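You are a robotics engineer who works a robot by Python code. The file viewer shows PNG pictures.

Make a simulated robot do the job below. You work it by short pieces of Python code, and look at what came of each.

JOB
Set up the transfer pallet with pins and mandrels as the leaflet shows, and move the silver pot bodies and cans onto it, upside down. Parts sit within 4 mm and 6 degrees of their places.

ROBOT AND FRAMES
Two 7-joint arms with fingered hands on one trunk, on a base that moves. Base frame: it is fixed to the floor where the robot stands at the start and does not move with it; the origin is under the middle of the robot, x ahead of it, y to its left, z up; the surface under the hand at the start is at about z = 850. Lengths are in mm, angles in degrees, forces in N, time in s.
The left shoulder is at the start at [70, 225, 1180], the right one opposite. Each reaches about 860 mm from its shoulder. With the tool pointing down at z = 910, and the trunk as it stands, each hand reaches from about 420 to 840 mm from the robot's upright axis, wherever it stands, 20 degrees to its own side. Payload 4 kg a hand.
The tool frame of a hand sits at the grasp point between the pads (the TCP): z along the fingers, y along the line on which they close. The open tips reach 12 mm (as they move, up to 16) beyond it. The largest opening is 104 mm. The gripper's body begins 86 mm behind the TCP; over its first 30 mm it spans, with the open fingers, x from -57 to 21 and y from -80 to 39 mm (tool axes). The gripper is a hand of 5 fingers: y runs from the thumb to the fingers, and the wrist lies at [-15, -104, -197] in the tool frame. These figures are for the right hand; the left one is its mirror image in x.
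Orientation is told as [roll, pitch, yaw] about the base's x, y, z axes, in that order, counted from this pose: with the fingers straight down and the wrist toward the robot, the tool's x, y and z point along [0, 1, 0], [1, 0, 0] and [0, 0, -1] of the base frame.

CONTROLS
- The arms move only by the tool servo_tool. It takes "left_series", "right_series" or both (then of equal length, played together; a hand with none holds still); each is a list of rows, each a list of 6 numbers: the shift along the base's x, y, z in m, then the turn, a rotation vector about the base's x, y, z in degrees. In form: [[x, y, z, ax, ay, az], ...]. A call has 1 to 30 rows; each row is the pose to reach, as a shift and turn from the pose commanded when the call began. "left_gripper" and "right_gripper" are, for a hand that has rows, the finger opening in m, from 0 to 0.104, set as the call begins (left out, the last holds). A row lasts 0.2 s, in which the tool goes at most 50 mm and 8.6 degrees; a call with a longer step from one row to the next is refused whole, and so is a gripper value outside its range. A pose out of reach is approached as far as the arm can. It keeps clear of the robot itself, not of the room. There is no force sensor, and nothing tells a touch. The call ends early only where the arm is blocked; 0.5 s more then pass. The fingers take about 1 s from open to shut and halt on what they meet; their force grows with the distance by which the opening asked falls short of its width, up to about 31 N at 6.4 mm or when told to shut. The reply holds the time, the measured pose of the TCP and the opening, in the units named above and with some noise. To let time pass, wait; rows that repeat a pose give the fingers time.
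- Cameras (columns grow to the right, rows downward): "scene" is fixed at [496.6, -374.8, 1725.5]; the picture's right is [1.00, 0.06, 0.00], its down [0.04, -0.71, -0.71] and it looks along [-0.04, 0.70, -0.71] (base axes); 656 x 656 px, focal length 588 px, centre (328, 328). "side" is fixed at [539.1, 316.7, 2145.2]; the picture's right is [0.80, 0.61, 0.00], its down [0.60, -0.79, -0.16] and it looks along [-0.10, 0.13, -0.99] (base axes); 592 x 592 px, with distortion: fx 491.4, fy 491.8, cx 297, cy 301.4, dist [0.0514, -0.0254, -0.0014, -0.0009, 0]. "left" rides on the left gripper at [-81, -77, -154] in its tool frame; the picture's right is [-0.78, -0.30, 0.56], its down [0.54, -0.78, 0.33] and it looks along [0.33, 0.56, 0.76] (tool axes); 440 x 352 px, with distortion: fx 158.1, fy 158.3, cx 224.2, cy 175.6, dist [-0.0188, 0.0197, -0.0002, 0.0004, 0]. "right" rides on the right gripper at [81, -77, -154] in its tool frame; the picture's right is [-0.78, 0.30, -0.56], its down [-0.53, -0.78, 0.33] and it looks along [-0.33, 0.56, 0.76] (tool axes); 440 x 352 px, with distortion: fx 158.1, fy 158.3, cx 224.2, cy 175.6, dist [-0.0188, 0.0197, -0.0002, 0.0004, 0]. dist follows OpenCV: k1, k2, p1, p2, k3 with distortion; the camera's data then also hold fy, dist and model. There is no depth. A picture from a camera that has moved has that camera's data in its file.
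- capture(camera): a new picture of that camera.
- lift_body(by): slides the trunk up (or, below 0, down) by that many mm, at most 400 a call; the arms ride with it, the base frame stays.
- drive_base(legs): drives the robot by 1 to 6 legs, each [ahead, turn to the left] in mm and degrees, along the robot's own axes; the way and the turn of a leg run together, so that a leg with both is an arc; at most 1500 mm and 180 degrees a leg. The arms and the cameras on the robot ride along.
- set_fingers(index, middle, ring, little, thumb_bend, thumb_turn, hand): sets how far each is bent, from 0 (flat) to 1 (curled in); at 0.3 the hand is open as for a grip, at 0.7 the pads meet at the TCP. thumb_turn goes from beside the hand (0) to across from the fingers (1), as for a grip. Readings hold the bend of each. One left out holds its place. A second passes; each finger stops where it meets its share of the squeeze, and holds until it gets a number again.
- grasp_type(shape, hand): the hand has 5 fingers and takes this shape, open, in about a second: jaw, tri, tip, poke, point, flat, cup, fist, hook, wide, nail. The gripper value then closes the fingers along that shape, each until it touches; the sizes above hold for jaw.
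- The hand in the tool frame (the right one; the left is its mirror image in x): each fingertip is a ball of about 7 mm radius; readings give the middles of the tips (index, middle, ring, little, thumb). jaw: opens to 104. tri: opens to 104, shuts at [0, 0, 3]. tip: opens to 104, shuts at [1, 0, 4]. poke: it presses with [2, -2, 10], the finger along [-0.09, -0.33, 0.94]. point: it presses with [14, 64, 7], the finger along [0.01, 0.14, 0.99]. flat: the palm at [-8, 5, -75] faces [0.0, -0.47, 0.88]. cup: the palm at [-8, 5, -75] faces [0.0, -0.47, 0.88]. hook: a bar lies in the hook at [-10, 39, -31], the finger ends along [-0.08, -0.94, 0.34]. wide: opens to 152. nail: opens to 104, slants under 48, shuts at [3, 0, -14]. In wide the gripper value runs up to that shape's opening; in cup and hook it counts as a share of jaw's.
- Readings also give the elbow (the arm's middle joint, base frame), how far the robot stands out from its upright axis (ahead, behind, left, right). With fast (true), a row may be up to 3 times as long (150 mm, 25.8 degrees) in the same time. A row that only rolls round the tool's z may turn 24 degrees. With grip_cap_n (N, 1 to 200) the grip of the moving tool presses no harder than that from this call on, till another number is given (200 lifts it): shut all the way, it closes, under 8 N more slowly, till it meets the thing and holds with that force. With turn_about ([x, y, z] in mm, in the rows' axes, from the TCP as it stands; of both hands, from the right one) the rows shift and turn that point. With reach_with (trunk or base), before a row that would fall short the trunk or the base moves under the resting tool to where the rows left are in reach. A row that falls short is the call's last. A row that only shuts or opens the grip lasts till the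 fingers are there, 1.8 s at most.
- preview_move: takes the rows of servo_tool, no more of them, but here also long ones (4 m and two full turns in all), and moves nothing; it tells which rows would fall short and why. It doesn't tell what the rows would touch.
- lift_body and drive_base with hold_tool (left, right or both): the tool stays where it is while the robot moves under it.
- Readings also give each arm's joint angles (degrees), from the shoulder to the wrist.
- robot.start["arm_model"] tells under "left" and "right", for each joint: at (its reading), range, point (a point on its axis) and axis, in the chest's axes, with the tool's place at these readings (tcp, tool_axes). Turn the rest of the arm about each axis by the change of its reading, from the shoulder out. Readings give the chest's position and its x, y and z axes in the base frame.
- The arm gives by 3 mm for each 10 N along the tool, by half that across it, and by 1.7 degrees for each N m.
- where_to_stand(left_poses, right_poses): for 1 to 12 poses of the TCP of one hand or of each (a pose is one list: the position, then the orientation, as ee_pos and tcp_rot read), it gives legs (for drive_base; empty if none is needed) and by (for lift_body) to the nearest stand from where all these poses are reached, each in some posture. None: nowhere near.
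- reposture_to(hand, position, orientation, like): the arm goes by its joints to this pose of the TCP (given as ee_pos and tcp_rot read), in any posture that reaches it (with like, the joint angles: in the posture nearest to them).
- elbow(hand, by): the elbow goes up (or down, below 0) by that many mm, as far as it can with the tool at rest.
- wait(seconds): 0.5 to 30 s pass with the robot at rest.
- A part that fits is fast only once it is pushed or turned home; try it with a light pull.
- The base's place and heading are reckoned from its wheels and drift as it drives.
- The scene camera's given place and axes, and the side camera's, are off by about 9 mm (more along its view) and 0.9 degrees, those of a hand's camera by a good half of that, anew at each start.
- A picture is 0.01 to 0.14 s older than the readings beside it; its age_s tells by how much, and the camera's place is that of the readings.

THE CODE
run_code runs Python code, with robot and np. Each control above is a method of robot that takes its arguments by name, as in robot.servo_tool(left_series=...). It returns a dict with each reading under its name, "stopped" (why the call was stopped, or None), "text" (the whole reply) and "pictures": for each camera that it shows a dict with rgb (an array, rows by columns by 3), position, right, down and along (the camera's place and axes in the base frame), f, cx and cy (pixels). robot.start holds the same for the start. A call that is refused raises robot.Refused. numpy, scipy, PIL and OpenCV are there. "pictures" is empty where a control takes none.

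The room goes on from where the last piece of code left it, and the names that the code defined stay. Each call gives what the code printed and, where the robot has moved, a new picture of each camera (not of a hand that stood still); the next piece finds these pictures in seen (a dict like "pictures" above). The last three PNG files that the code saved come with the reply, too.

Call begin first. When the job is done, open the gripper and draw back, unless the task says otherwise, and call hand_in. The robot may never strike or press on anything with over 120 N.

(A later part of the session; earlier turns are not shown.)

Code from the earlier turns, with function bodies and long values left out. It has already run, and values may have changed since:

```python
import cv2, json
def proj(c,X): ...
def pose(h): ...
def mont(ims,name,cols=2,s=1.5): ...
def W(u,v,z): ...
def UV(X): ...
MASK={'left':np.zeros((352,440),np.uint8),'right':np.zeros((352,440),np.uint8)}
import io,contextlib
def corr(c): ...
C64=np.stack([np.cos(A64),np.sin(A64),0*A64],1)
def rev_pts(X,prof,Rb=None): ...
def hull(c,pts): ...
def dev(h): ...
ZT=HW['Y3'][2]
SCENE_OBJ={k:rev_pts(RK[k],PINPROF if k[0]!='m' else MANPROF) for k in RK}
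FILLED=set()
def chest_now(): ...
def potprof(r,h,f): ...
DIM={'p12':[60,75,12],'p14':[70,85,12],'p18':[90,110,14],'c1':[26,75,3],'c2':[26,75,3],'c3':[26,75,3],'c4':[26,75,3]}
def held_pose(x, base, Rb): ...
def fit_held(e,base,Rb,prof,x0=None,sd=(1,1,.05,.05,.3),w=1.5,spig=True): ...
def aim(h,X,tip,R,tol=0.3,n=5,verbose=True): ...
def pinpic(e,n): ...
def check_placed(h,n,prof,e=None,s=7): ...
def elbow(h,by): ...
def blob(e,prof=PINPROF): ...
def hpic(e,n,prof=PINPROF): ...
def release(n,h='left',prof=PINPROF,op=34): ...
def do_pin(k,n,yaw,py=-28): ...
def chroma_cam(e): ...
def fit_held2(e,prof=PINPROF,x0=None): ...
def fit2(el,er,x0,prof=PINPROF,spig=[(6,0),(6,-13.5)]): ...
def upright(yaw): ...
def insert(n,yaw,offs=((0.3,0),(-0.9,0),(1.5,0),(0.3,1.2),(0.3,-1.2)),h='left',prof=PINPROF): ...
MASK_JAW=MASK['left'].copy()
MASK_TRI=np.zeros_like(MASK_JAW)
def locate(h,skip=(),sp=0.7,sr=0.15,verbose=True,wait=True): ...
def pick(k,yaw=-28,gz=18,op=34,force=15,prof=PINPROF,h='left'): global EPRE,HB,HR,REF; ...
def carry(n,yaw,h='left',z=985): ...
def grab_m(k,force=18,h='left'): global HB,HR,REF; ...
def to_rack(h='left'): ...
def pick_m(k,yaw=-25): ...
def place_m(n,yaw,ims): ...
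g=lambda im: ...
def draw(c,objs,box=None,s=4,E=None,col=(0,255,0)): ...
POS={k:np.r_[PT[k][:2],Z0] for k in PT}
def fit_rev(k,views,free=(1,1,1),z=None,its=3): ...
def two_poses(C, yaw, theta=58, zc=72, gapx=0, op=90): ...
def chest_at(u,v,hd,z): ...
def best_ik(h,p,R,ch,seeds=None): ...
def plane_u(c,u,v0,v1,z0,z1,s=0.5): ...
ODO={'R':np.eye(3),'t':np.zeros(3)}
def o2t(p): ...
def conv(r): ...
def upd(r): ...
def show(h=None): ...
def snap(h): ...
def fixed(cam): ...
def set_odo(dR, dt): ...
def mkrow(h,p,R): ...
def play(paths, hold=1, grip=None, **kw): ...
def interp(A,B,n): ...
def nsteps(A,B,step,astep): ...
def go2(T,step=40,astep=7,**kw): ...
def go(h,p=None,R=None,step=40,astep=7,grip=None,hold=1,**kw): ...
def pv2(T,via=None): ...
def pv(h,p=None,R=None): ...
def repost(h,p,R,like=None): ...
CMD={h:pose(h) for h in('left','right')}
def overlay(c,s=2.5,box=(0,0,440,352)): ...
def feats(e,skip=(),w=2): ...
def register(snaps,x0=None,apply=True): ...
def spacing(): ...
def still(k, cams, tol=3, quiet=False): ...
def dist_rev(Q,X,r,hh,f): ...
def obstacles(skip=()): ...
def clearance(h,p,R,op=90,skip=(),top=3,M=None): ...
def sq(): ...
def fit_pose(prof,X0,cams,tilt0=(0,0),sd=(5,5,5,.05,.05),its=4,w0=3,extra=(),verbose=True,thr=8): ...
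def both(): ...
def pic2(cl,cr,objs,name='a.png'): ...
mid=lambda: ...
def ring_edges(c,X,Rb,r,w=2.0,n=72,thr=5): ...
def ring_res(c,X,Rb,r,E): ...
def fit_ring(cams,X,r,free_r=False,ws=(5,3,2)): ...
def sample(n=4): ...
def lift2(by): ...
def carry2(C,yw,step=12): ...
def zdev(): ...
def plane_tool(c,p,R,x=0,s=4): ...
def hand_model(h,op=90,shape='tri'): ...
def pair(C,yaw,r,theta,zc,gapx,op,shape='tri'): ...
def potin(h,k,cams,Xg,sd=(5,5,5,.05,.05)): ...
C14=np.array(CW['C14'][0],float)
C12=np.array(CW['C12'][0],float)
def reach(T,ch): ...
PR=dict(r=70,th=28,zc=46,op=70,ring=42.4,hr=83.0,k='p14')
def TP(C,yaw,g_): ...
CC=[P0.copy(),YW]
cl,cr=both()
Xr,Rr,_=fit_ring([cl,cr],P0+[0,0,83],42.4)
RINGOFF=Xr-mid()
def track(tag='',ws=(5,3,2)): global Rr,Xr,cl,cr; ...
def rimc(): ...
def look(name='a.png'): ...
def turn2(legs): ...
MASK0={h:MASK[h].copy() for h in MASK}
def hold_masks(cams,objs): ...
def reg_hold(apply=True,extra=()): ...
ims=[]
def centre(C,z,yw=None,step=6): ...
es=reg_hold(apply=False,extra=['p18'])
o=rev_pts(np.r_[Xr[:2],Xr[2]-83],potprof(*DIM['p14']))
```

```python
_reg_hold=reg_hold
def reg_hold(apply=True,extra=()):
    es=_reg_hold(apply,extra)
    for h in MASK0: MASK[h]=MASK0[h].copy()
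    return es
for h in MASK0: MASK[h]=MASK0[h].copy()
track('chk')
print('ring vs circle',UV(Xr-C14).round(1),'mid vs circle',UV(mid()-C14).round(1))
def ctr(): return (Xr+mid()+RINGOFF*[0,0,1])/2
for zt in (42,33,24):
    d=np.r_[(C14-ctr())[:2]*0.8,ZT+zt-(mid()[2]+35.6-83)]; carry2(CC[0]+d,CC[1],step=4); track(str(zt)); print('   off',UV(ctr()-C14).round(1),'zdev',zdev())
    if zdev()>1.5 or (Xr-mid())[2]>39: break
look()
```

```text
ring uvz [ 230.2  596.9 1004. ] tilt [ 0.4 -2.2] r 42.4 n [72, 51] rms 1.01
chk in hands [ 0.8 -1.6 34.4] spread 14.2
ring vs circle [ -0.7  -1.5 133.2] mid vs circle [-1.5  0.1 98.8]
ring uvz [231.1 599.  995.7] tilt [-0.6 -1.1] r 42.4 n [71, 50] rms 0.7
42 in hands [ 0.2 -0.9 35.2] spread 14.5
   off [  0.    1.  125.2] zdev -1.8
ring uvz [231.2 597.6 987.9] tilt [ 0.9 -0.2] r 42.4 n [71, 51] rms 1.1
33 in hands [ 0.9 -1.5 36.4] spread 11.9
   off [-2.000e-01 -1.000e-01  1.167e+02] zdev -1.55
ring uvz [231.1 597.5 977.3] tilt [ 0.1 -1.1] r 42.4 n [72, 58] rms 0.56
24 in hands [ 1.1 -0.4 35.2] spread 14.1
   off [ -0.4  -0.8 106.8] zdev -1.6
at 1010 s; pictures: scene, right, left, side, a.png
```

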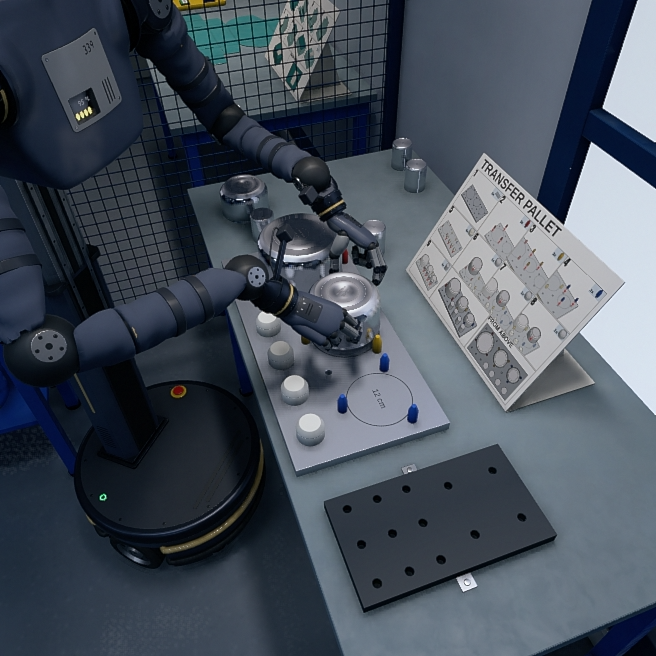

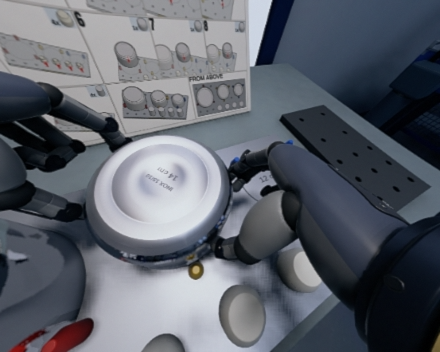

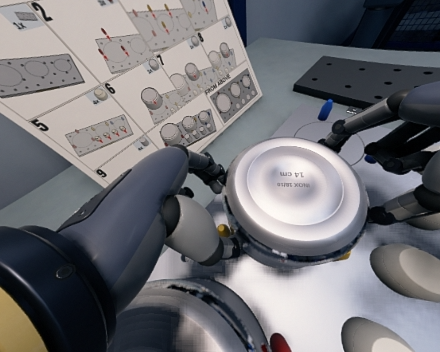

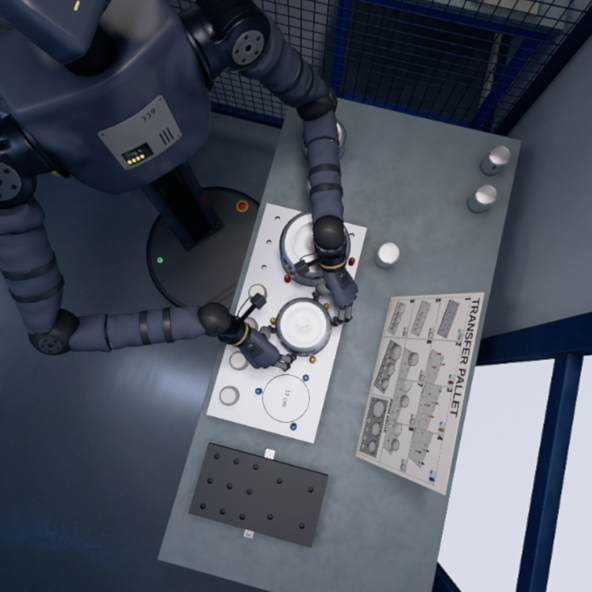

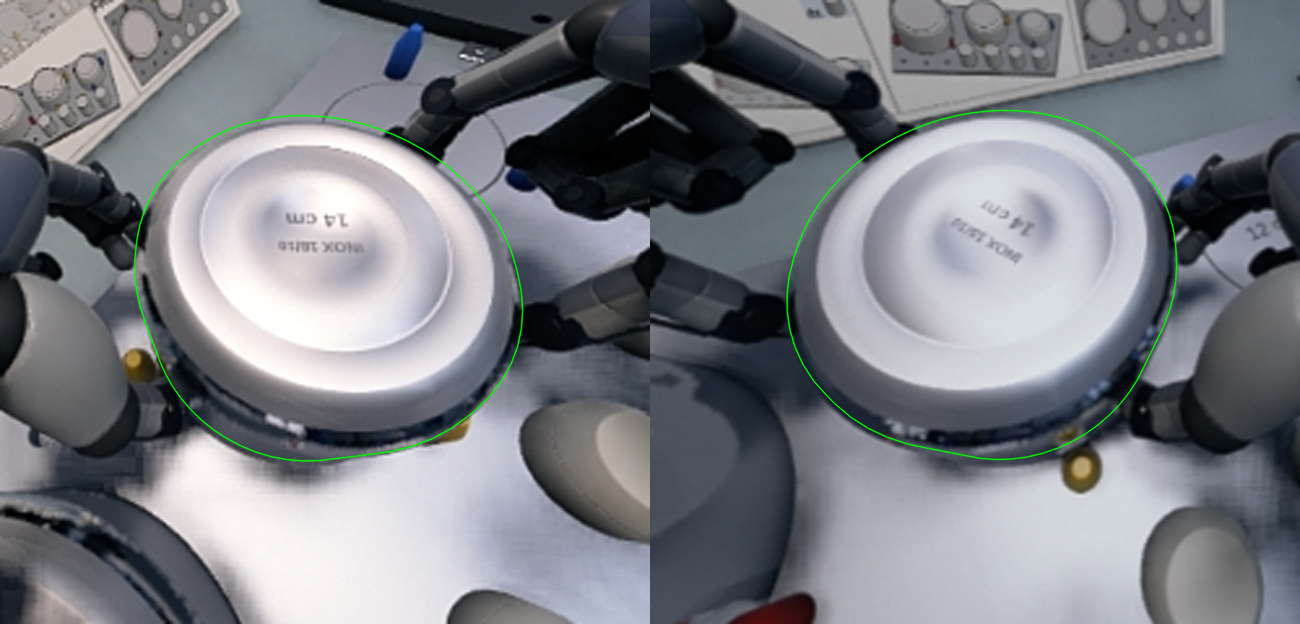

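```python
for zt in (15,8,3,-1.5):
    d=np.r_[(C14-ctr())[:2]*0.6,ZT+zt-(mid()[2]+35.4-83)]; carry2(CC[0]+d,CC[1],step=3); track(str(zt)); print('   off',UV(ctr()-C14).round(1),'zdev',zdev(),dev('left'),dev('right'))
    if zdev()>1.5 or (Xr-mid())[2]>39: break
print([clearance(h,*pose(h),58,skip=('p14',),top=2) for h in CMD])
look()
```

```text
ring uvz [231.1 596.2 968.7] tilt [ 0.6 -3.2] r 42.4 n [70, 43] rms 1.19
15 in hands [ 1.2 -1.7 35.1] spread 13.8
   off [-0.5 -1.3 98.2] zdev -1.45 [ 0.1  5.  -0.6  0.6 -0.2  0.4] [ 0.4 -9.3 -2.3 -0.7  0.3 -0.8]
ring uvz [231.1 597.8 960.5] tilt [-0.2 -1.7] r 42.4 n [71, 51] rms 0.69
8 in hands [ 0.7 -0.9 34.4] spread 14.4
   off [-0.2 -0.1 90.4] zdev -1.7000000000000002 [ 1.7  5.1 -1.6  0.6  0.   0.4] [-1.4 -9.  -1.8 -0.6  0.2 -0.8]
ring uvz [231.3 598.4 955. ] tilt [-0.1 -1.9] r 42.4 n [72, 58] rms 0.84
3 in hands [ 0.4 -1.1 34.2] spread 15.9
   off [ 0.2  0.5 85. ] zdev -2.3000000000000003 [ 2.2  6.4  0.1  0.6 -0.1  0.4] [-1.1 -9.1 -4.7 -0.6  0.2 -0.8]
ring uvz [231.9 599.8 952.8] tilt [-0.5 -1.9] r 42.4 n [71, 47] rms 1.14
-1.5 in hands [ 0.7 -0.8 34.5] spread 14.9
   off [ 0.6  1.8 82.6] zdev -0.8999999999999999 [ 2.7  7.1 -0.4  0.6 -0.1  0.4] [ 0.9 -7.8 -1.4 -0.4  0.3 -0.8]
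[[('p18', 16), ('Y1', 16)], [('Y3', 17), ('Y2', 30)]]
at 1015 s; pictures: scene, right, left, side, a.png
```

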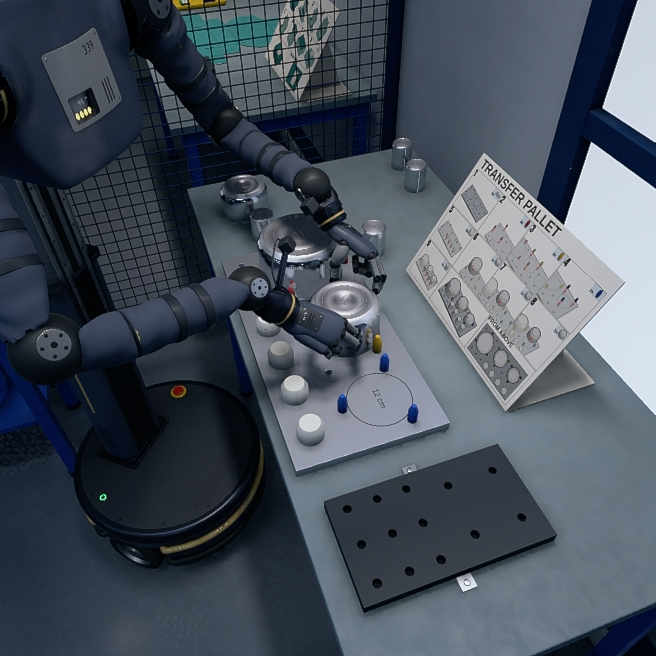

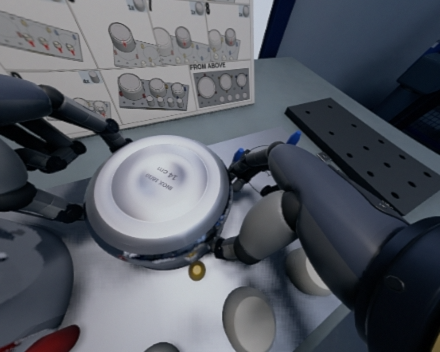

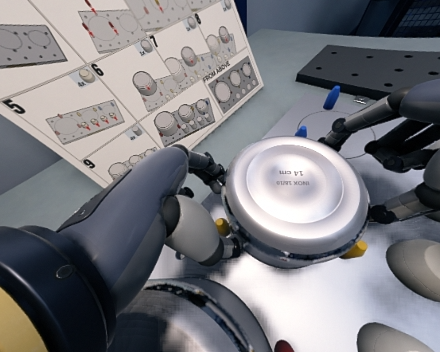

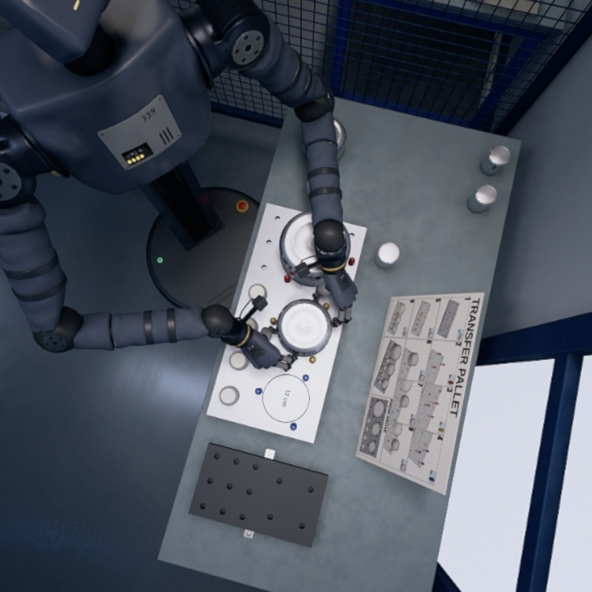

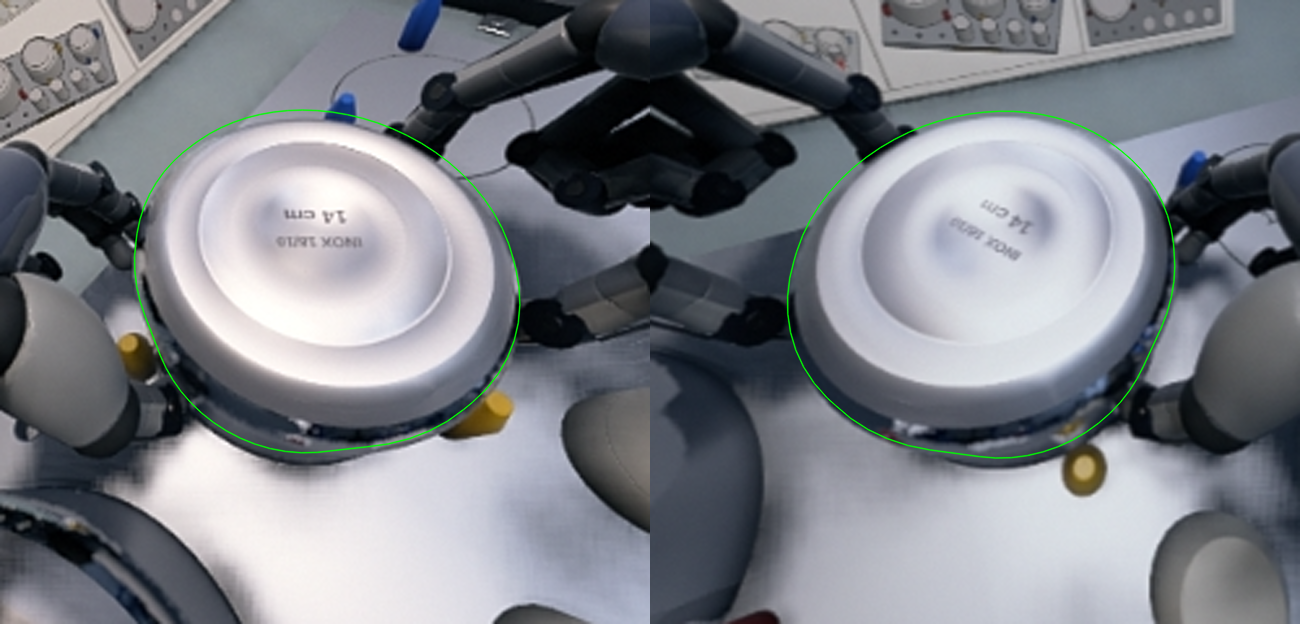

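```python
CC[0]=CC[0]+np.r_[(C14-ctr())[:2]*0.4,-1]
with contextlib.redirect_stdout(io.StringIO()) as f:
    for gx in (-8,-4,0,5): go2(TP(CC[0],CC[1],gx),step=2.5,hold=2)
sq(); print([clearance(h,*pose(h),70,skip=('p14',),top=2) for h in CMD])
for dz in (15,35,60,110):
    go2(TP(CC[0]+[0,0,dz],CC[1],5 if dz<40 else 10),step=8 if dz<40 else 15); print(dz,dev('left'),dev('right'))
cl,cr=both(); Xr,Rr,_=fit_ring([cl,cr],C14+[0,0,82.5],42.4); print('vs circle',UV(Xr-C14).round(1))
POS['p14']=np.r_[C14[:2],ZT]; FILLED.add('C14')
mont([overlay(cl,s=2),overlay(cr,s=2)],'a.png',2,1)
```

```text
spread -1.8 [-1.8 -0.9  2.4 -0.2  0.  -0.3] [-0.6  0.6 -0.2  0.1 -0.1 -0.1]
    left [-7.6, 41.6, 3.6] [9.2, 41.8, 4.1] [-0.3, -42.4, 2.3]
    right [9.1, 41.9, 4.3] [-9.2, 41.7, 4.6] [0.7, -43.0, 3.5]
[[('p18', 11), ('Y1', 21)], [('Y3', 13), ('M2', 34)]]
15 [-0.4  0.5  0.2 -0.2 -0.1 -0.3] [-0.2 -0.5  1.   0.1 -0.1 -0.1]
35 [-1.  -0.7  0.3 -0.2 -0.1 -0.3] [-0.6 -0.2 -1.3  0.1 -0.1 -0.1]
60 [-0.7 -2.9  3.4 -0.2  0.  -0.3] [-1.5  2.5  0.2  0.1 -0.1 -0.1]
110 [ 0.2 -1.1  1.9 -0.2 -0.1 -0.3] [-0.4  0.9  0.7  0.1 -0.1 -0.1]
ring uvz [233.2 597.  951.8] tilt [ 0.1 -0.9] r 42.4 n [58, 42] rms 0.95
vs circle [ 2.3 -1.5 81. ]
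at 1024 s; pictures: scene, right, left, side, a.png
```

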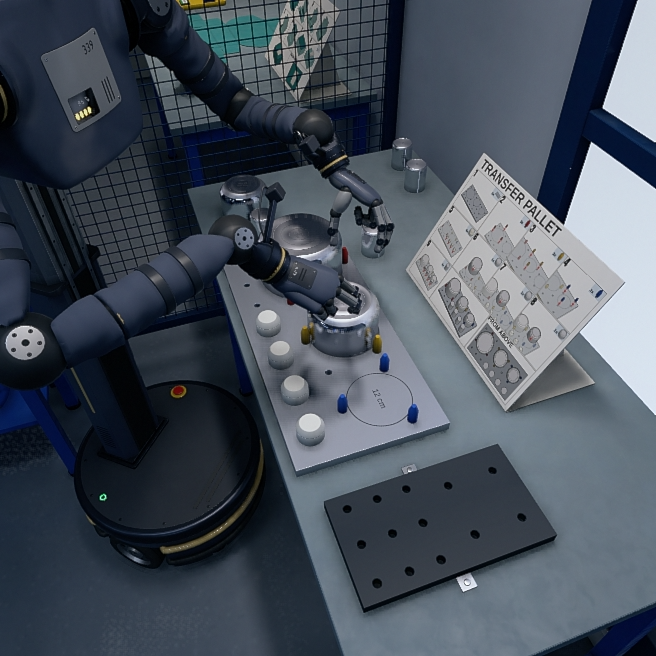

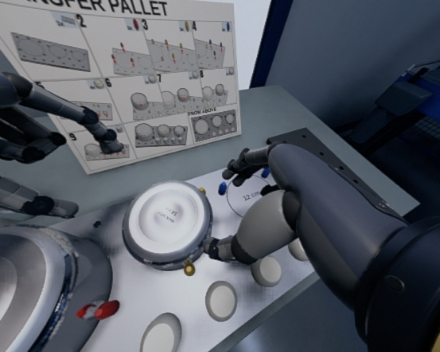

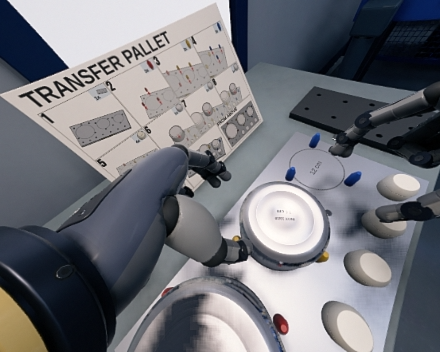

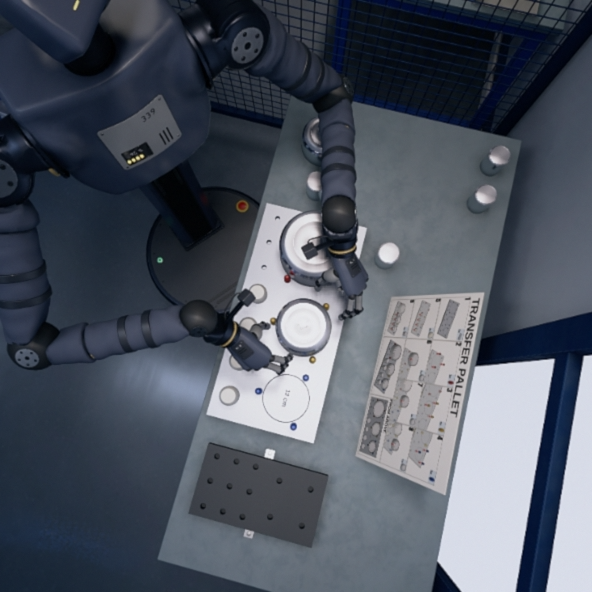

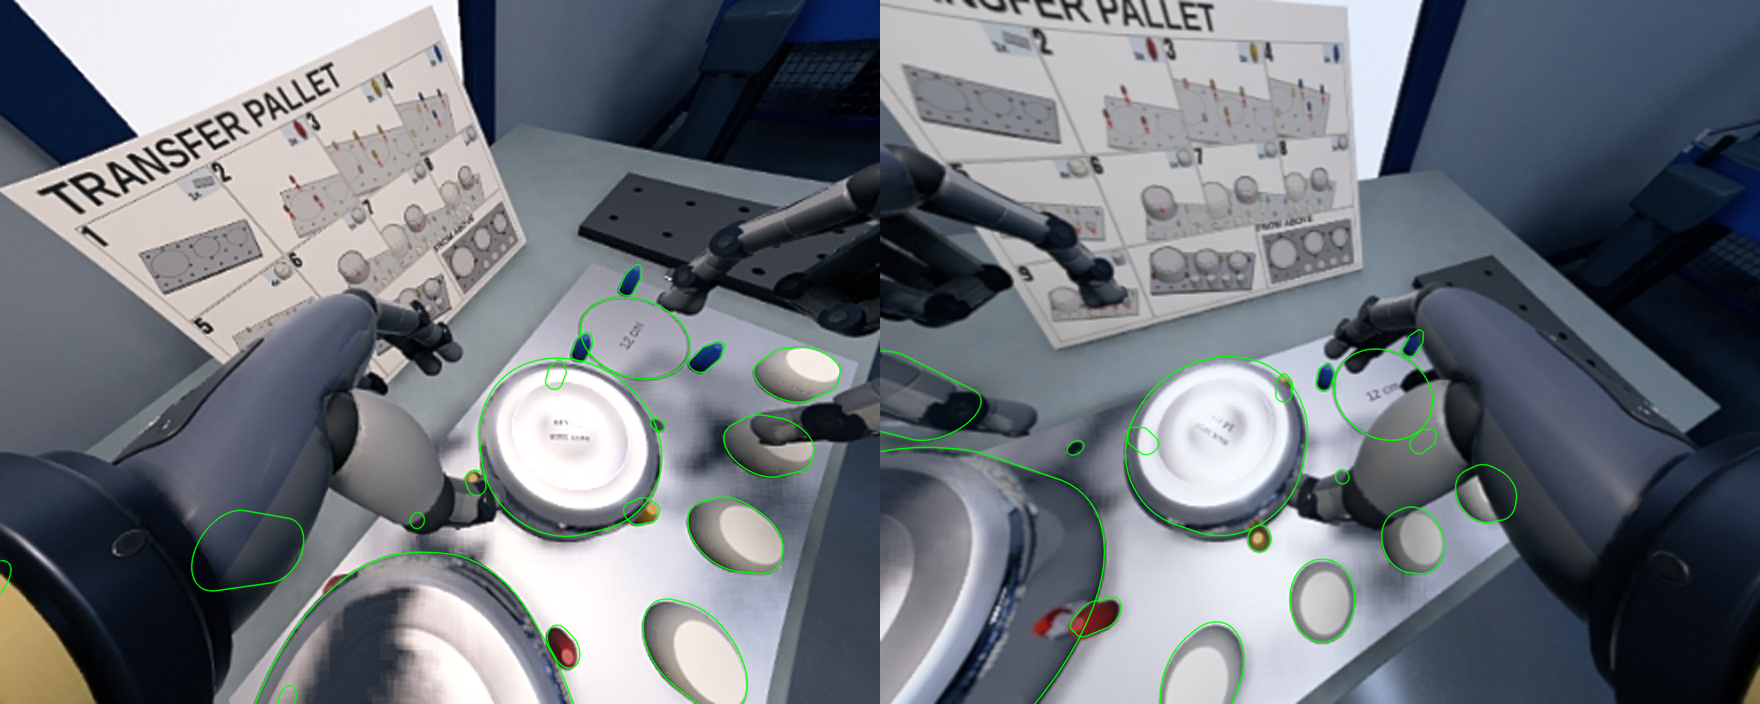

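```python
def reg_free(apply=True,objs=('p18','p14'),op=70):
    upd(robot.wait(seconds=.5)); sn=[snap('left'),snap('right')]
    hold_masks([corr(c) for c in sn],[rev_pts(POS[k],potprof(*DIM[k])) for k in objs])
    es=register(sn,apply=apply)
    for h in MASK0: MASK[h]=MASK0[h].copy()
    return es
for i in range(2):
    es=reg_free(apply=False); Xr,Rr,_=fit_ring(es,C14+[0,0,82.5],42.4); print('vs circle',UV(Xr-C14).round(1))
    X,t_,o=fit_pose(potprof(70,82,19),np.r_[C14[:2],ZT],es,sd=(5,5,.3,.001,.001),w0=2)
    if i==0: go2(TP(CC[0]+[0,0,125],CC[1]+5,22),step=15)
cs,cd=fixed('scene'),fixed('side')
X,t_,o=fit_pose(potprof(70,82,19),np.r_[C14[:2],ZT],[cs,cd],sd=(5,5,.3,.001,.001),w0=1.5)
ob=[rev_pts(np.r_[C14[:2],ZT],potprof(70,82,19))]+[SCENE_OBJ[k] for k in('Y1','Y2','Y3')]
mont([draw(cs,ob,box=(290,270,400,370),s=7),draw(cd,ob,box=(255,280,355,380),s=7)],'a.png',2,1)
```

```text
odo shift [ 0.76 -1.08] turn -0.12 sd [0.62 0.65] 0.12
   left [-0.3 -0.9  0. ] [ 0.07 -0.08 -0.02] 0 28 6
   right [ 0.3  0.9 -0.1] [ 0.03 -0.03  0.01] 1 3 1
ring uvz [231.8 596.8 953.7] tilt [ 1.3 -0.5] r 42.4 n [69, 49] rms 1.18
vs circle [ 0.8 -1.6 82.9]
fit uvz [232.8 596.5 871. ] vs guess [ 1.9 -1.9  0.2] tilt [-0.   0.1] sd [0.1 0.1 0.2] inl [0.99, 0.82]
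odo shift [ 0.41 -0.86] turn -0.2 sd [0.63 0.6 ] 0.12
   left [-0.2 -0.6 -0.4] [ 0.09  0.02 -0.1 ] 0 36 5
   right [ 0.2  0.6 -0.1] [0.05 0.02 0.08] 1 3 2
ring uvz [232.1 597.2 953.9] tilt [0.6 0. ] r 42.4 n [67, 48] rms 0.7
vs circle [ 1.2 -1.2 83.1]
fit uvz [232.9 596.6 871. ] vs guess [ 1.9 -1.8  0.3] tilt [-0.   0.1] sd [0.1 0.1 0.2] inl [0.96, 0.81]
fit uvz [231.9 596.4 870.7] vs guess [ 1.  -2.  -0.1] tilt [-0. -0.] sd [0.1 0.2 0.2] inl [0.86, 0.94]
at 1026 s; pictures: scene, right, left, side, a.png
```

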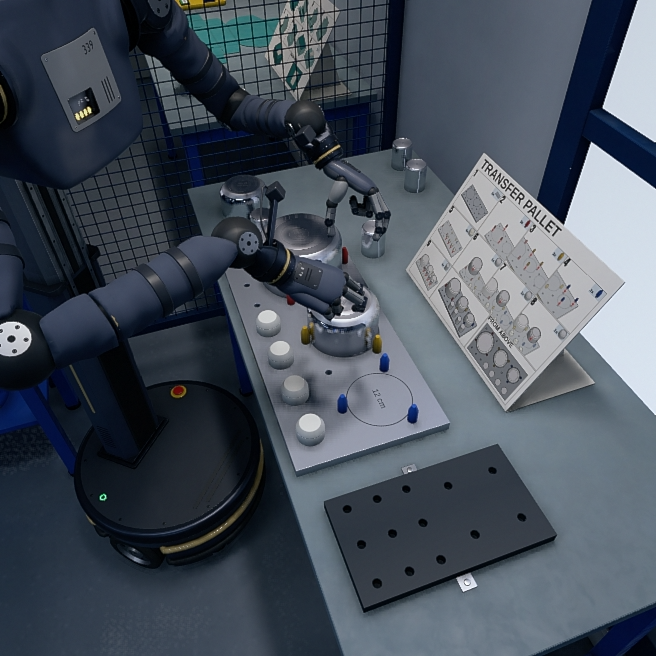

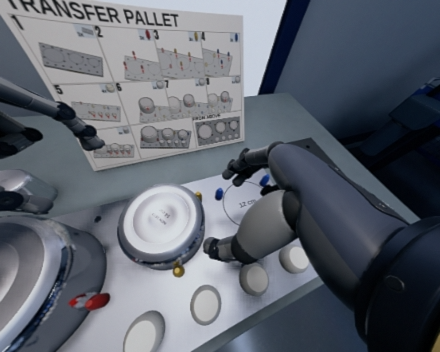

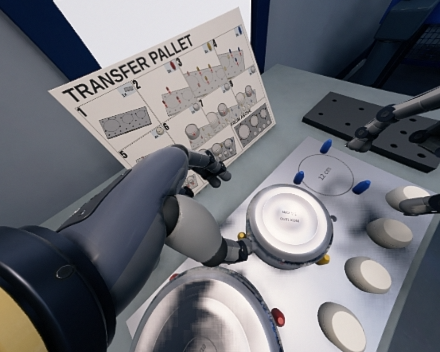

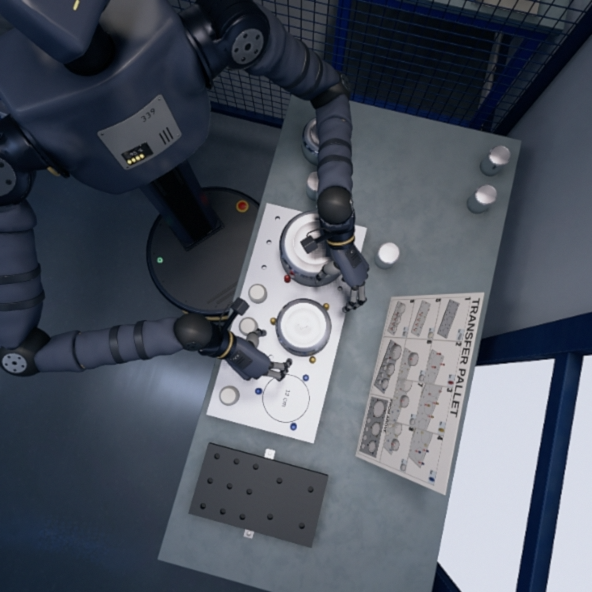

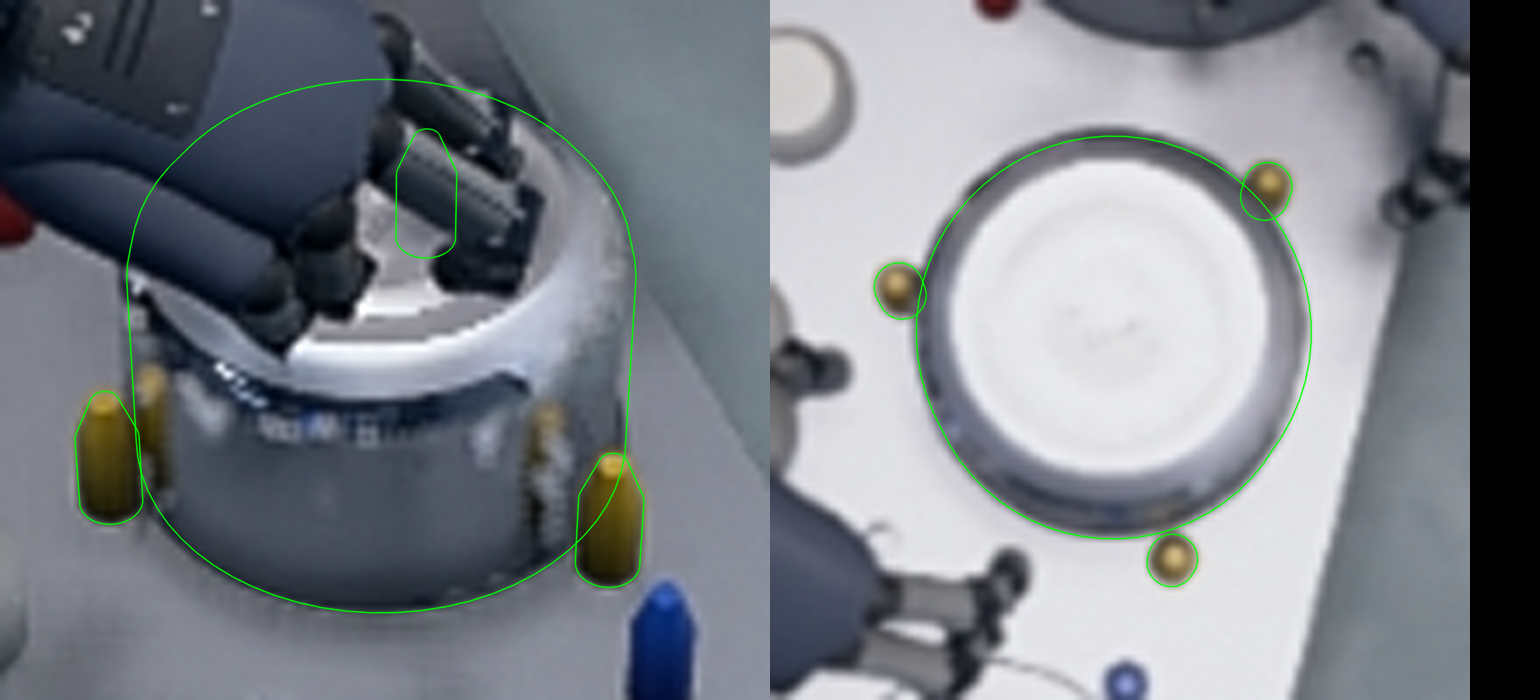

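```python
POS['p14']=W(232.3,596.7,ZT); DIM['p14']=[70,83,19]
es=reg_free(apply=True)
for op in (60,68):
  for th in (28,32):
    for yw in (-20,-15,-10,-5):
        o_=[]
        for gx in (-2,5):
            T=pair(C12,yw,60,th,39,gx,op); o_.append([clearance(h,*T[h],op,skip=('p12',),top=2) for h in T])
        print(op,th,yw,o_)
for yw in (55,62,70,78):
    T=pair(POS['p12'],yw,60,30,39,12,62); print('pick',yw,[clearance(h,*T[h],62,skip=('p12',),top=2) for h in T])
cp=UV(chest_now()[0])
for hd in (45,55,62):
    for z in (1340,1390):
        print(hd,z,reach(pair(POS['p12'],66,60,30,39,0,62),chest_at(cp[0],cp[1],hd,z)), reach(pair(POS['p12']+[0,0,100],66,60,30,39,0,62),chest_at(cp[0],cp[1],hd,z)))
for hd in (-17,-24,-30):
    for z in (1340,1390): print('place',hd,z,reach(pair(C12,-12,60,30,39,0,62),chest_at(cp[0],cp[1],hd,z)))
```

```text
odo shift [-0.17 -0.94] turn -0.1 sd [0.63 0.62] 0.11
   left [-0.6 -0.7 -0.8] [ 0.1  -0.13 -0.04] 0 36 6
   right [ 0.6  0.7 -0.3] [ 0.03 -0.02 -0.01] 1 3 2
60 28 -20 [[[('B3', -1), ('B2', 29)], [('B1', 10), ('p14', 20)]], [[('B3', 3), ('B2', 34)], [('B1', 7), ('p14', 16)]]]
60 28 -15 [[[('B3', 5), ('B2', 23)], [('B1', 16), ('p14', 17)]], [[('B3', 9), ('B2', 28)], [('B1', 13), ('p14', 13)]]]
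60 28 -10 [[[('B3', 10), ('B2', 18)], [('p14', 16), ('Y2', 19)]], [[('B3', 15), ('B2', 22)], [('p14', 11), ('B1', 19)]]]
60 28 -5 [[[('B2', 12), ('B3', 16)], [('p14', 8), ('Y2', 15)]], [[('B2', 17), ('B3', 21)], [('p14', 5), ('Y2', 16)]]]
60 32 -20 [[[('B3', -1), ('B2', 29)], [('B1', 10), ('p14', 17)]], [[('B3', 3), ('B2', 34)], [('B1', 7), ('p14', 14)]]]
60 32 -15 [[[('B3', 5), ('B2', 23)], [('p14', 14), ('B1', 16)]], [[('B3', 9), ('B2', 28)], [('p14', 10), ('B1', 13)]]]
60 32 -10 [[[('B3', 10), ('B2', 18)], [('p14', 11), ('Y2', 15)]], [[('B3', 15), ('B2', 23)], [('p14', 8), ('Y2', 17)]]]
60 32 -5 [[[('B2', 12), ('B3', 16)], [('p14', 5), ('Y2', 11)]], [[('B2', 17), ('B3', 21)], [('p14', 2), ('Y2', 12)]]]
68 28 -20 [[[('B3', -5), ('B2', 24)], [('B1', 15), ('p14', 20)]], [[('B3', -2), ('B2', 29)], [('B1', 11), ('p14', 16)]]]
68 28 -15 [[[('B3', 0), ('B2', 18)], [('p14', 18), ('B1', 21)]], [[('B3', 4), ('B2', 24)], [('p14', 13), ('B1', 17)]]]
68 28 -10 [[[('B3', 6), ('B2', 13)], [('p14', 17), ('Y2', 19)]], [[('B3', 10), ('B2', 18)], [('p14', 12), ('Y2', 20)]]]
68 28 -5 [[[('B2', 7), ('B3', 11)], [('p14', 10), ('Y2', 16)]], [[('B2', 12), ('B3', 16)], [('p14', 6), ('Y2', 16)]]]
68 32 -20 [[[('B3', -5), ('B2', 24)], [('B1', 15), ('p14', 17)]], [[('B3', -2), ('B2', 30)], [('B1', 11), ('p14', 14)]]]
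68 32 -15 [[[('B3', 0), ('B2', 19)], [('p14', 15), ('B1', 21)]], [[('B3', 4), ('B2', 24)], [('p14', 11), ('B1', 17)]]]
68 32 -10 [[[('B3', 6), ('B2', 13)], [('p14', 11), ('Y2', 16)]], [[('B3', 10), ('B2', 18)], [('p14', 9), ('Y2', 17)]]]
68 32 -5 [[[('B2', 8), ('B3', 11)], [('p14', 7), ('Y2', 11)]], [[('B2', 12), ('B3', 16)], [('p14', 3), ('Y2', 12)]]]
pick 55 [[('c1', -2), ('p18', 33)], [('c1', 152), ('R2', 251)]]
pick 62 [[('c1', 0), ('p18', 31)], [('c1', 146), ('R2', 244)]]
pick 70 [[('c1', 7), ('p18', 33)], [('c1', 138), ('R2', 235)]]
pick 78 [[('c1', 17), ('p18', 39)], [('c1', 130), ('R2', 225)]]
45 1340 {'right': (40, [8, 17, -38, 103, 26, -53, 34], 428), 'left': (21, [-9, 37, -40, 123, -14, -58, 96], 343)} {'right': (27, [16, 20, -39, 117, 28, -68, 44], 369), 'left': (6, [-4, 38, -35, 138, -4, -76, 89], 265)}
45 1390 {'right': (40, [7, 17, -40, 95, 27, -44, 31], 463), 'left': (31, [-12, 32, -37, 113, -18, -49, 95], 386)} {'right': (33, [10, 18, -37, 111, 26, -61, 37], 397), 'left': (13, [-6, 39, -38, 131, -9, -67, 94], 303)}
55 1340 {'right': (34, [3, 29, -36, 110, 23, -48, 48], 399), 'left': (27, [-6, 23, -37, 117, -8, -57, 76], 367)} {'right': (20, [9, 30, -33, 124, 26, -66, 52], 334), 'left': (12, [4, 28, -41, 132, -1, -76, 79], 296)}
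55 1390 {'right': (42, [1, 26, -36, 102, 23, -41, 42], 436), 'left': (36, [-10, 18, -34, 108, -11, -47, 72], 407)} {'right': (26, [5, 30, -34, 118, 24, -57, 50], 365), 'left': (19, [-6, 21, -34, 125, -5, -66, 71], 330)}
62 1340 {'right': (29, [-5, 33, -29, 115, 21, -47, 51], 380), 'left': (31, [-1, 19, -42, 113, -6, -57, 71], 386)} {'right': (15, [4, 41, -31, 129, 25, -61, 62], 311), 'left': (16, [5, 19, -41, 128, -1, -76, 69], 319)}
62 1390 {'right': (38, [-4, 33, -34, 106, 18, -38, 53], 419), 'left': (40, [-3, 18, -42, 104, -9, -48, 72], 424)} {'right': (22, [2, 40, -34, 122, 21, -52, 61], 344), 'left': (23, [1, 18, -41, 121, -3, -66, 68], 350)}
place -17 1340 {'right': (49, [31, 26, -35, 75, 47, -45, 30], 533), 'left': (30, [31, 7, -42, 75, 11, -51, 64], 531)}
place -17 1390 {'right': (44, [29, 21, -33, 66, 49, -39, 22], 559), 'left': (28, [29, 5, -41, 66, 9, -42, 62], 558)}
place -24 1340 {'right': (39, [36, 16, -37, 67, 47, -46, 24], 557), 'left': (34, [24, 11, -31, 83, 8, -53, 61], 507)}
place -24 1390 {'right': (37, [36, 14, -39, 57, 51, -38, 17], 582), 'left': (33, [23, 10, -33, 74, 7, -45, 62], 535)}
place -30 1340 {'right': (32, [41, 9, -42, 58, 49, -44, 20], 578), 'left': (42, [21, 19, -31, 89, 9, -54, 68], 486)}
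place -30 1390 {'right': (28, [40, 5, -40, 47, 53, -37, 9], 603), 'left': (41, [20, 18, -34, 80, 7, -45, 70], 515)}
at 1026 s; pictures: scene, side
```

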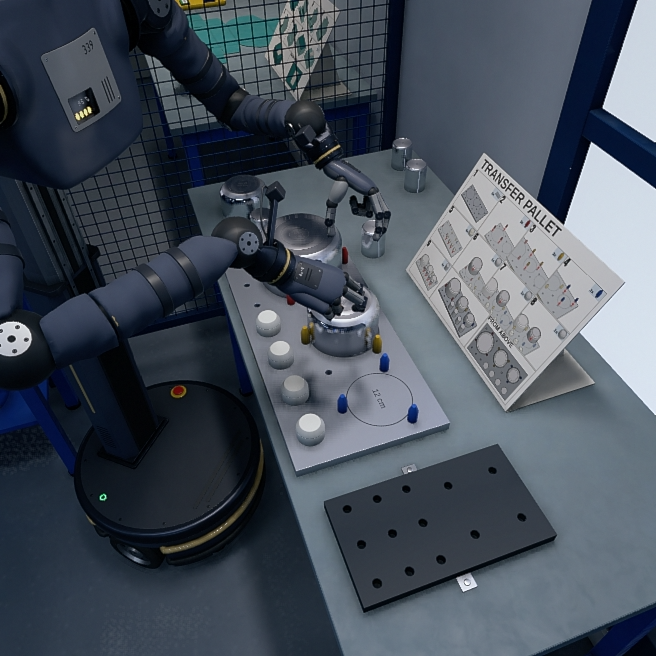

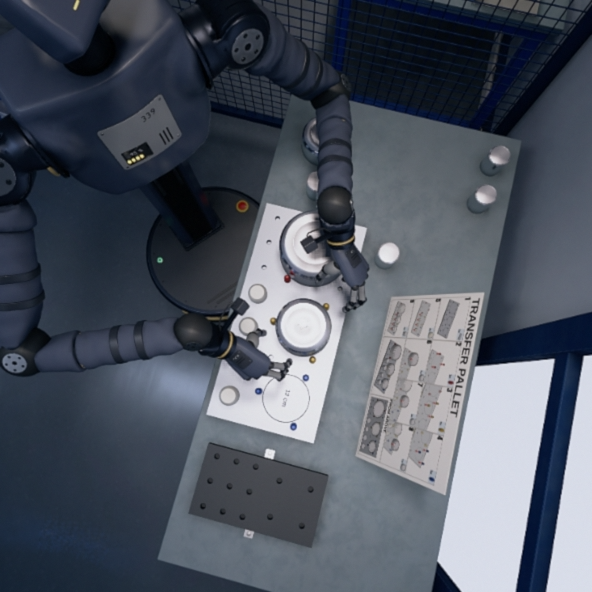

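```python
PR.update(r=60,th=28,zc=39,op=60,ring=36.3,hr=71.0,k='p12')
cb,Rb=chest_now(); hd=np.degrees(np.arctan2(Rb[1,0],Rb[0,0])); print(hd)
a=np.radians(hd-7); CC=[np.array([cb[0]+450*np.cos(a),cb[1]+450*np.sin(a),1015.]),hd+18]
T=TP(CC[0],CC[1],16); print(pv2(T)[:200]); print(UV(CC[0]),[clearance(h,*T[h],60,top=1) for h in T])
go2({h:(CMD[h][0]+[0,0,15],CMD[h][1]) for h in CMD},step=15)
go2(T,step=20,grip=60); show()
turn2([[0,63-hd]]); show()
cl,cr=both()
mont([overlay(cl,s=2),overlay(cr,s=2)],'a.png',2,1)
```

```text
-18.130369875657877
every row is in reach
left fingertips at the last pose, as now bent (base frame): [[400.0, 415.0, 1057.0], [398.0, 430.0, 1049.0], [345.0, 466.0, 1093.0], [342.0, 479.0, 1094.0], [315.0, 413.0, 1054.0
[ 182.1297673   464.21921803 1015.        ] [[('M3', 136)], [('p14', 87)]]
left uvz [ 251.8  491.5 1055.4] [-28.1  -0.1   6.4] gap 59.3 q [  6.  12. -44. 129. -15. -88.  78.] elb uvz [ 655.  431. 1068.]
right uvz [ 110.6  433.9 1055.3] [28.   0.1 -6.6] gap 58.6 q [ 48.  60. -74. 118.  47. -38.  64.] elb uvz [  -3.   -4. 1272.]
turned 82.16 chest [ 514.4  160.4 1390.6] dt None None {}
left uvz [ 809.1  463.9 1055.8] [-28.2   0.1  88.5] gap 59.3 q [  6.  13. -45. 129. -15. -88.  78.] elb uvz [ 806.   60. 1069.]
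right uvz [ 732.   597.2 1053.8] [28.1  0.  75.5] gap 58.6 q [ 48.  60. -74. 118.  47. -39.  64.] elb uvz [ 278.  649. 1274.]
code50:8: RuntimeWarning: invalid value encountered in cast
  V,_=hull(c,o); cv2.polylines(im,[(((V-[x0,y0]+.5)*s-.5)*16).astype(np.int32)],True,col,1,cv2.LINE_AA,4)
at 1034 s; pictures: scene, right, left, side, a.png
```

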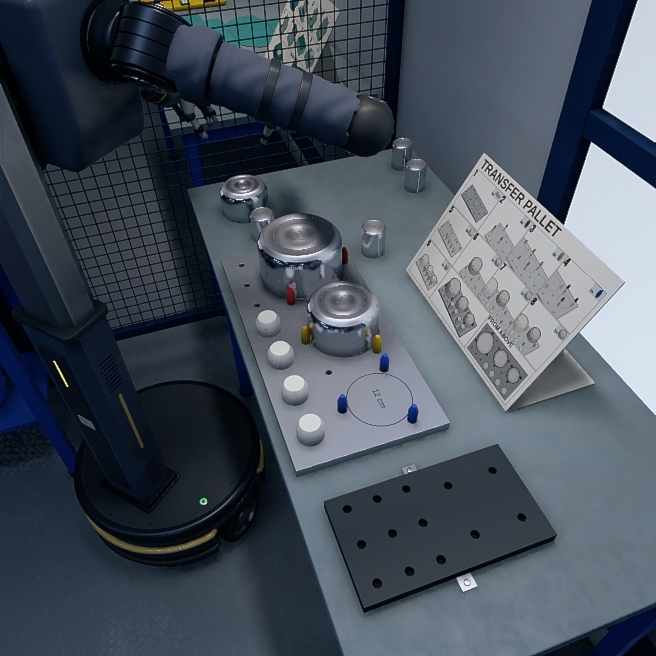

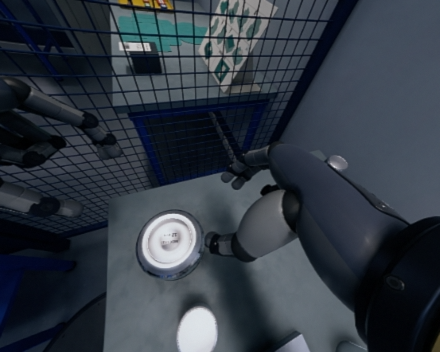

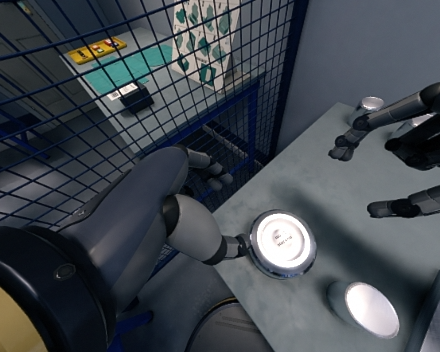

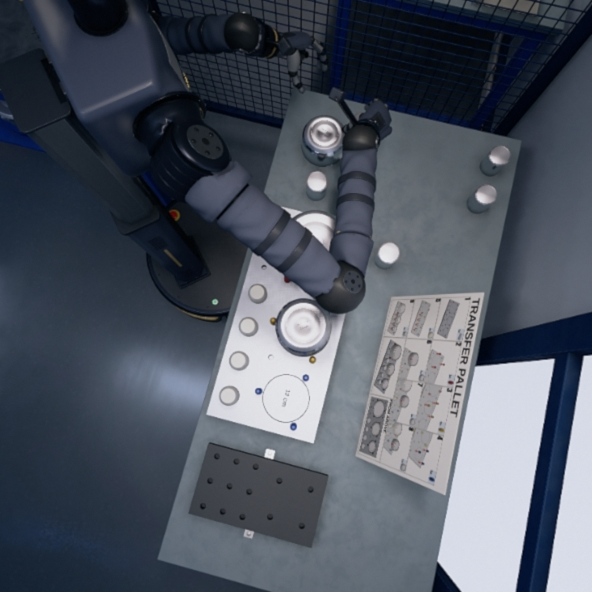

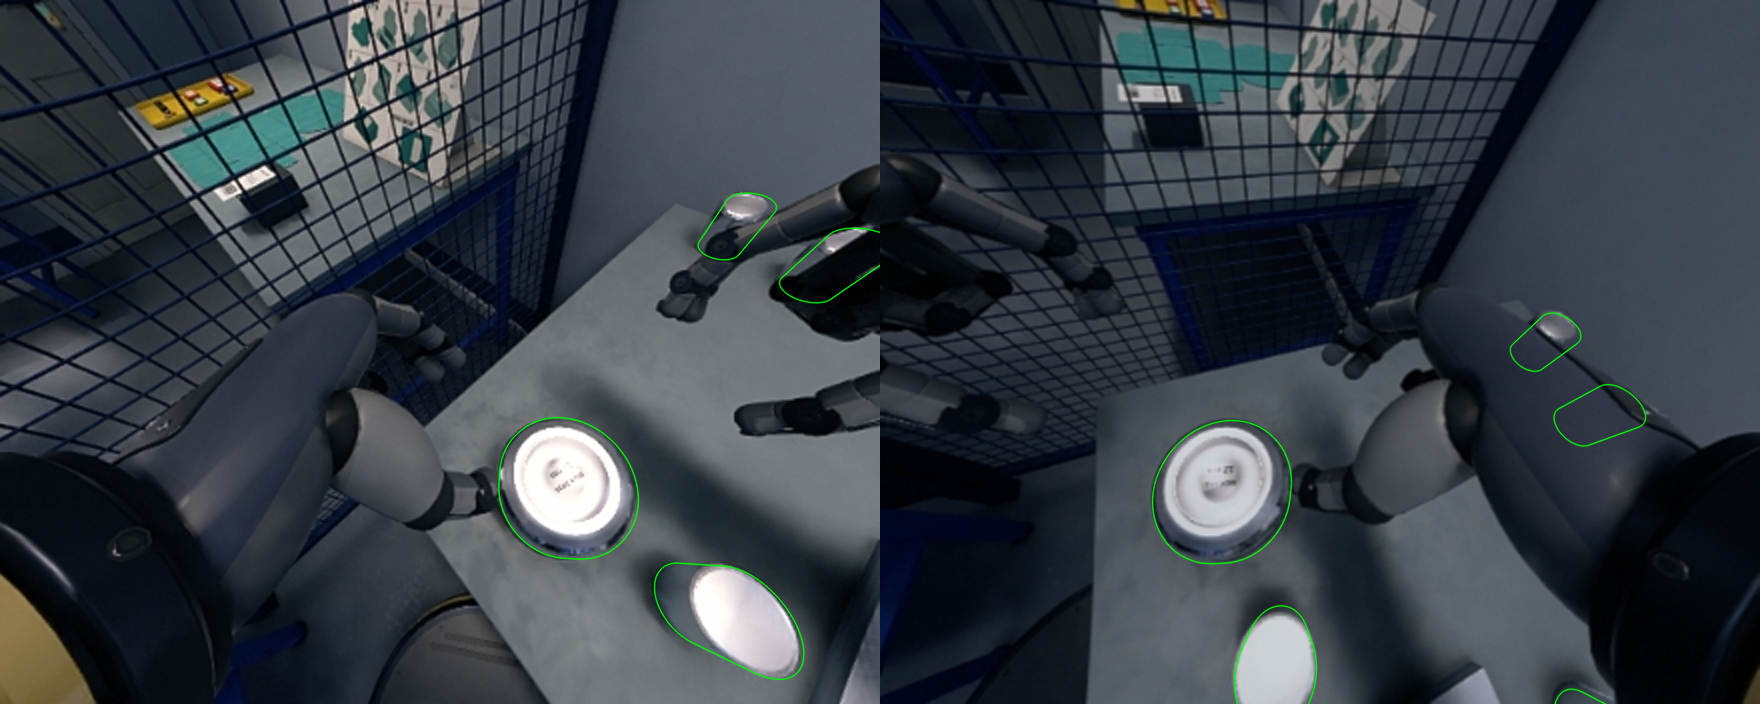

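```python
elbow('right',-90); show()
lift2(-40)
P0=POS['p12'].copy(); YW=82
T=TP(P0+[0,0,105],YW,14); print(pv2(T)[:30]); go2(T,step=15); show()
print(pv2(TP(P0,YW,-14))[:200])
cl,cr=both(); Xr,Rr,rr=fit_ring([cl,cr],P0+[0,0,71],36.3,free_r=True,ws=(4,3,2,2))
X,t_,o=fit_pose(potprof(*DIM['p12']),P0,[cl,cr],sd=(5,5,.3,.002,.002))
pic2(cl,cr,[o,Xr+C64*rr])
```

```text
left uvz [ 808.3  464.2 1055.5] [-28.1   0.   88.5] gap 59.3 q [  6.  13. -45. 129. -15. -88.  78.] elb uvz [ 806.   60. 1069.]
right uvz [ 730.4  597.6 1053.5] [28.2  0.2 75.6] gap 58.6 q [ 22.  49. -39. 118.  49. -53.  45.] elb uvz [ 276.  595. 1189.]
chest -39.8 {}
every row is in reach
left fin
left uvz [782.2 456.5 996.8] [-28.2   0.   88.5] gap 59.3 q [  2.  13. -48. 128. -20. -86.  81.] elb uvz [ 789.   41. 1029.]
right uvz [708.8 584.8 994.5] [28.1  0.1 75.6] gap 58.6 q [ 16.  52. -38. 120.  47. -49.  46.] elb uvz [ 254.  583. 1152.]
every row is in reach
left fingertips at the last pose, as now bent (base frame): [[156.0, 928.0, 892.0], [141.0, 929.0, 884.0], [98.0, 886.0, 929.0], [85.0, 885.0, 930.0], [147.0, 854.0, 889.0]]
righ
ring uvz [744.9 520.6 918.1] tilt [10.3  9.2] r 38.9 n [54, 65] rms 1.24
fit uvz [746.4 518.6 847.9] vs guess [ 0.6 -1.6 -2.8] tilt [-2.9  0. ] sd [0.1 0.2 0.2] inl [0.9, 0.84]
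at 1038 s; pictures: scene, right, left, side, a.png
```

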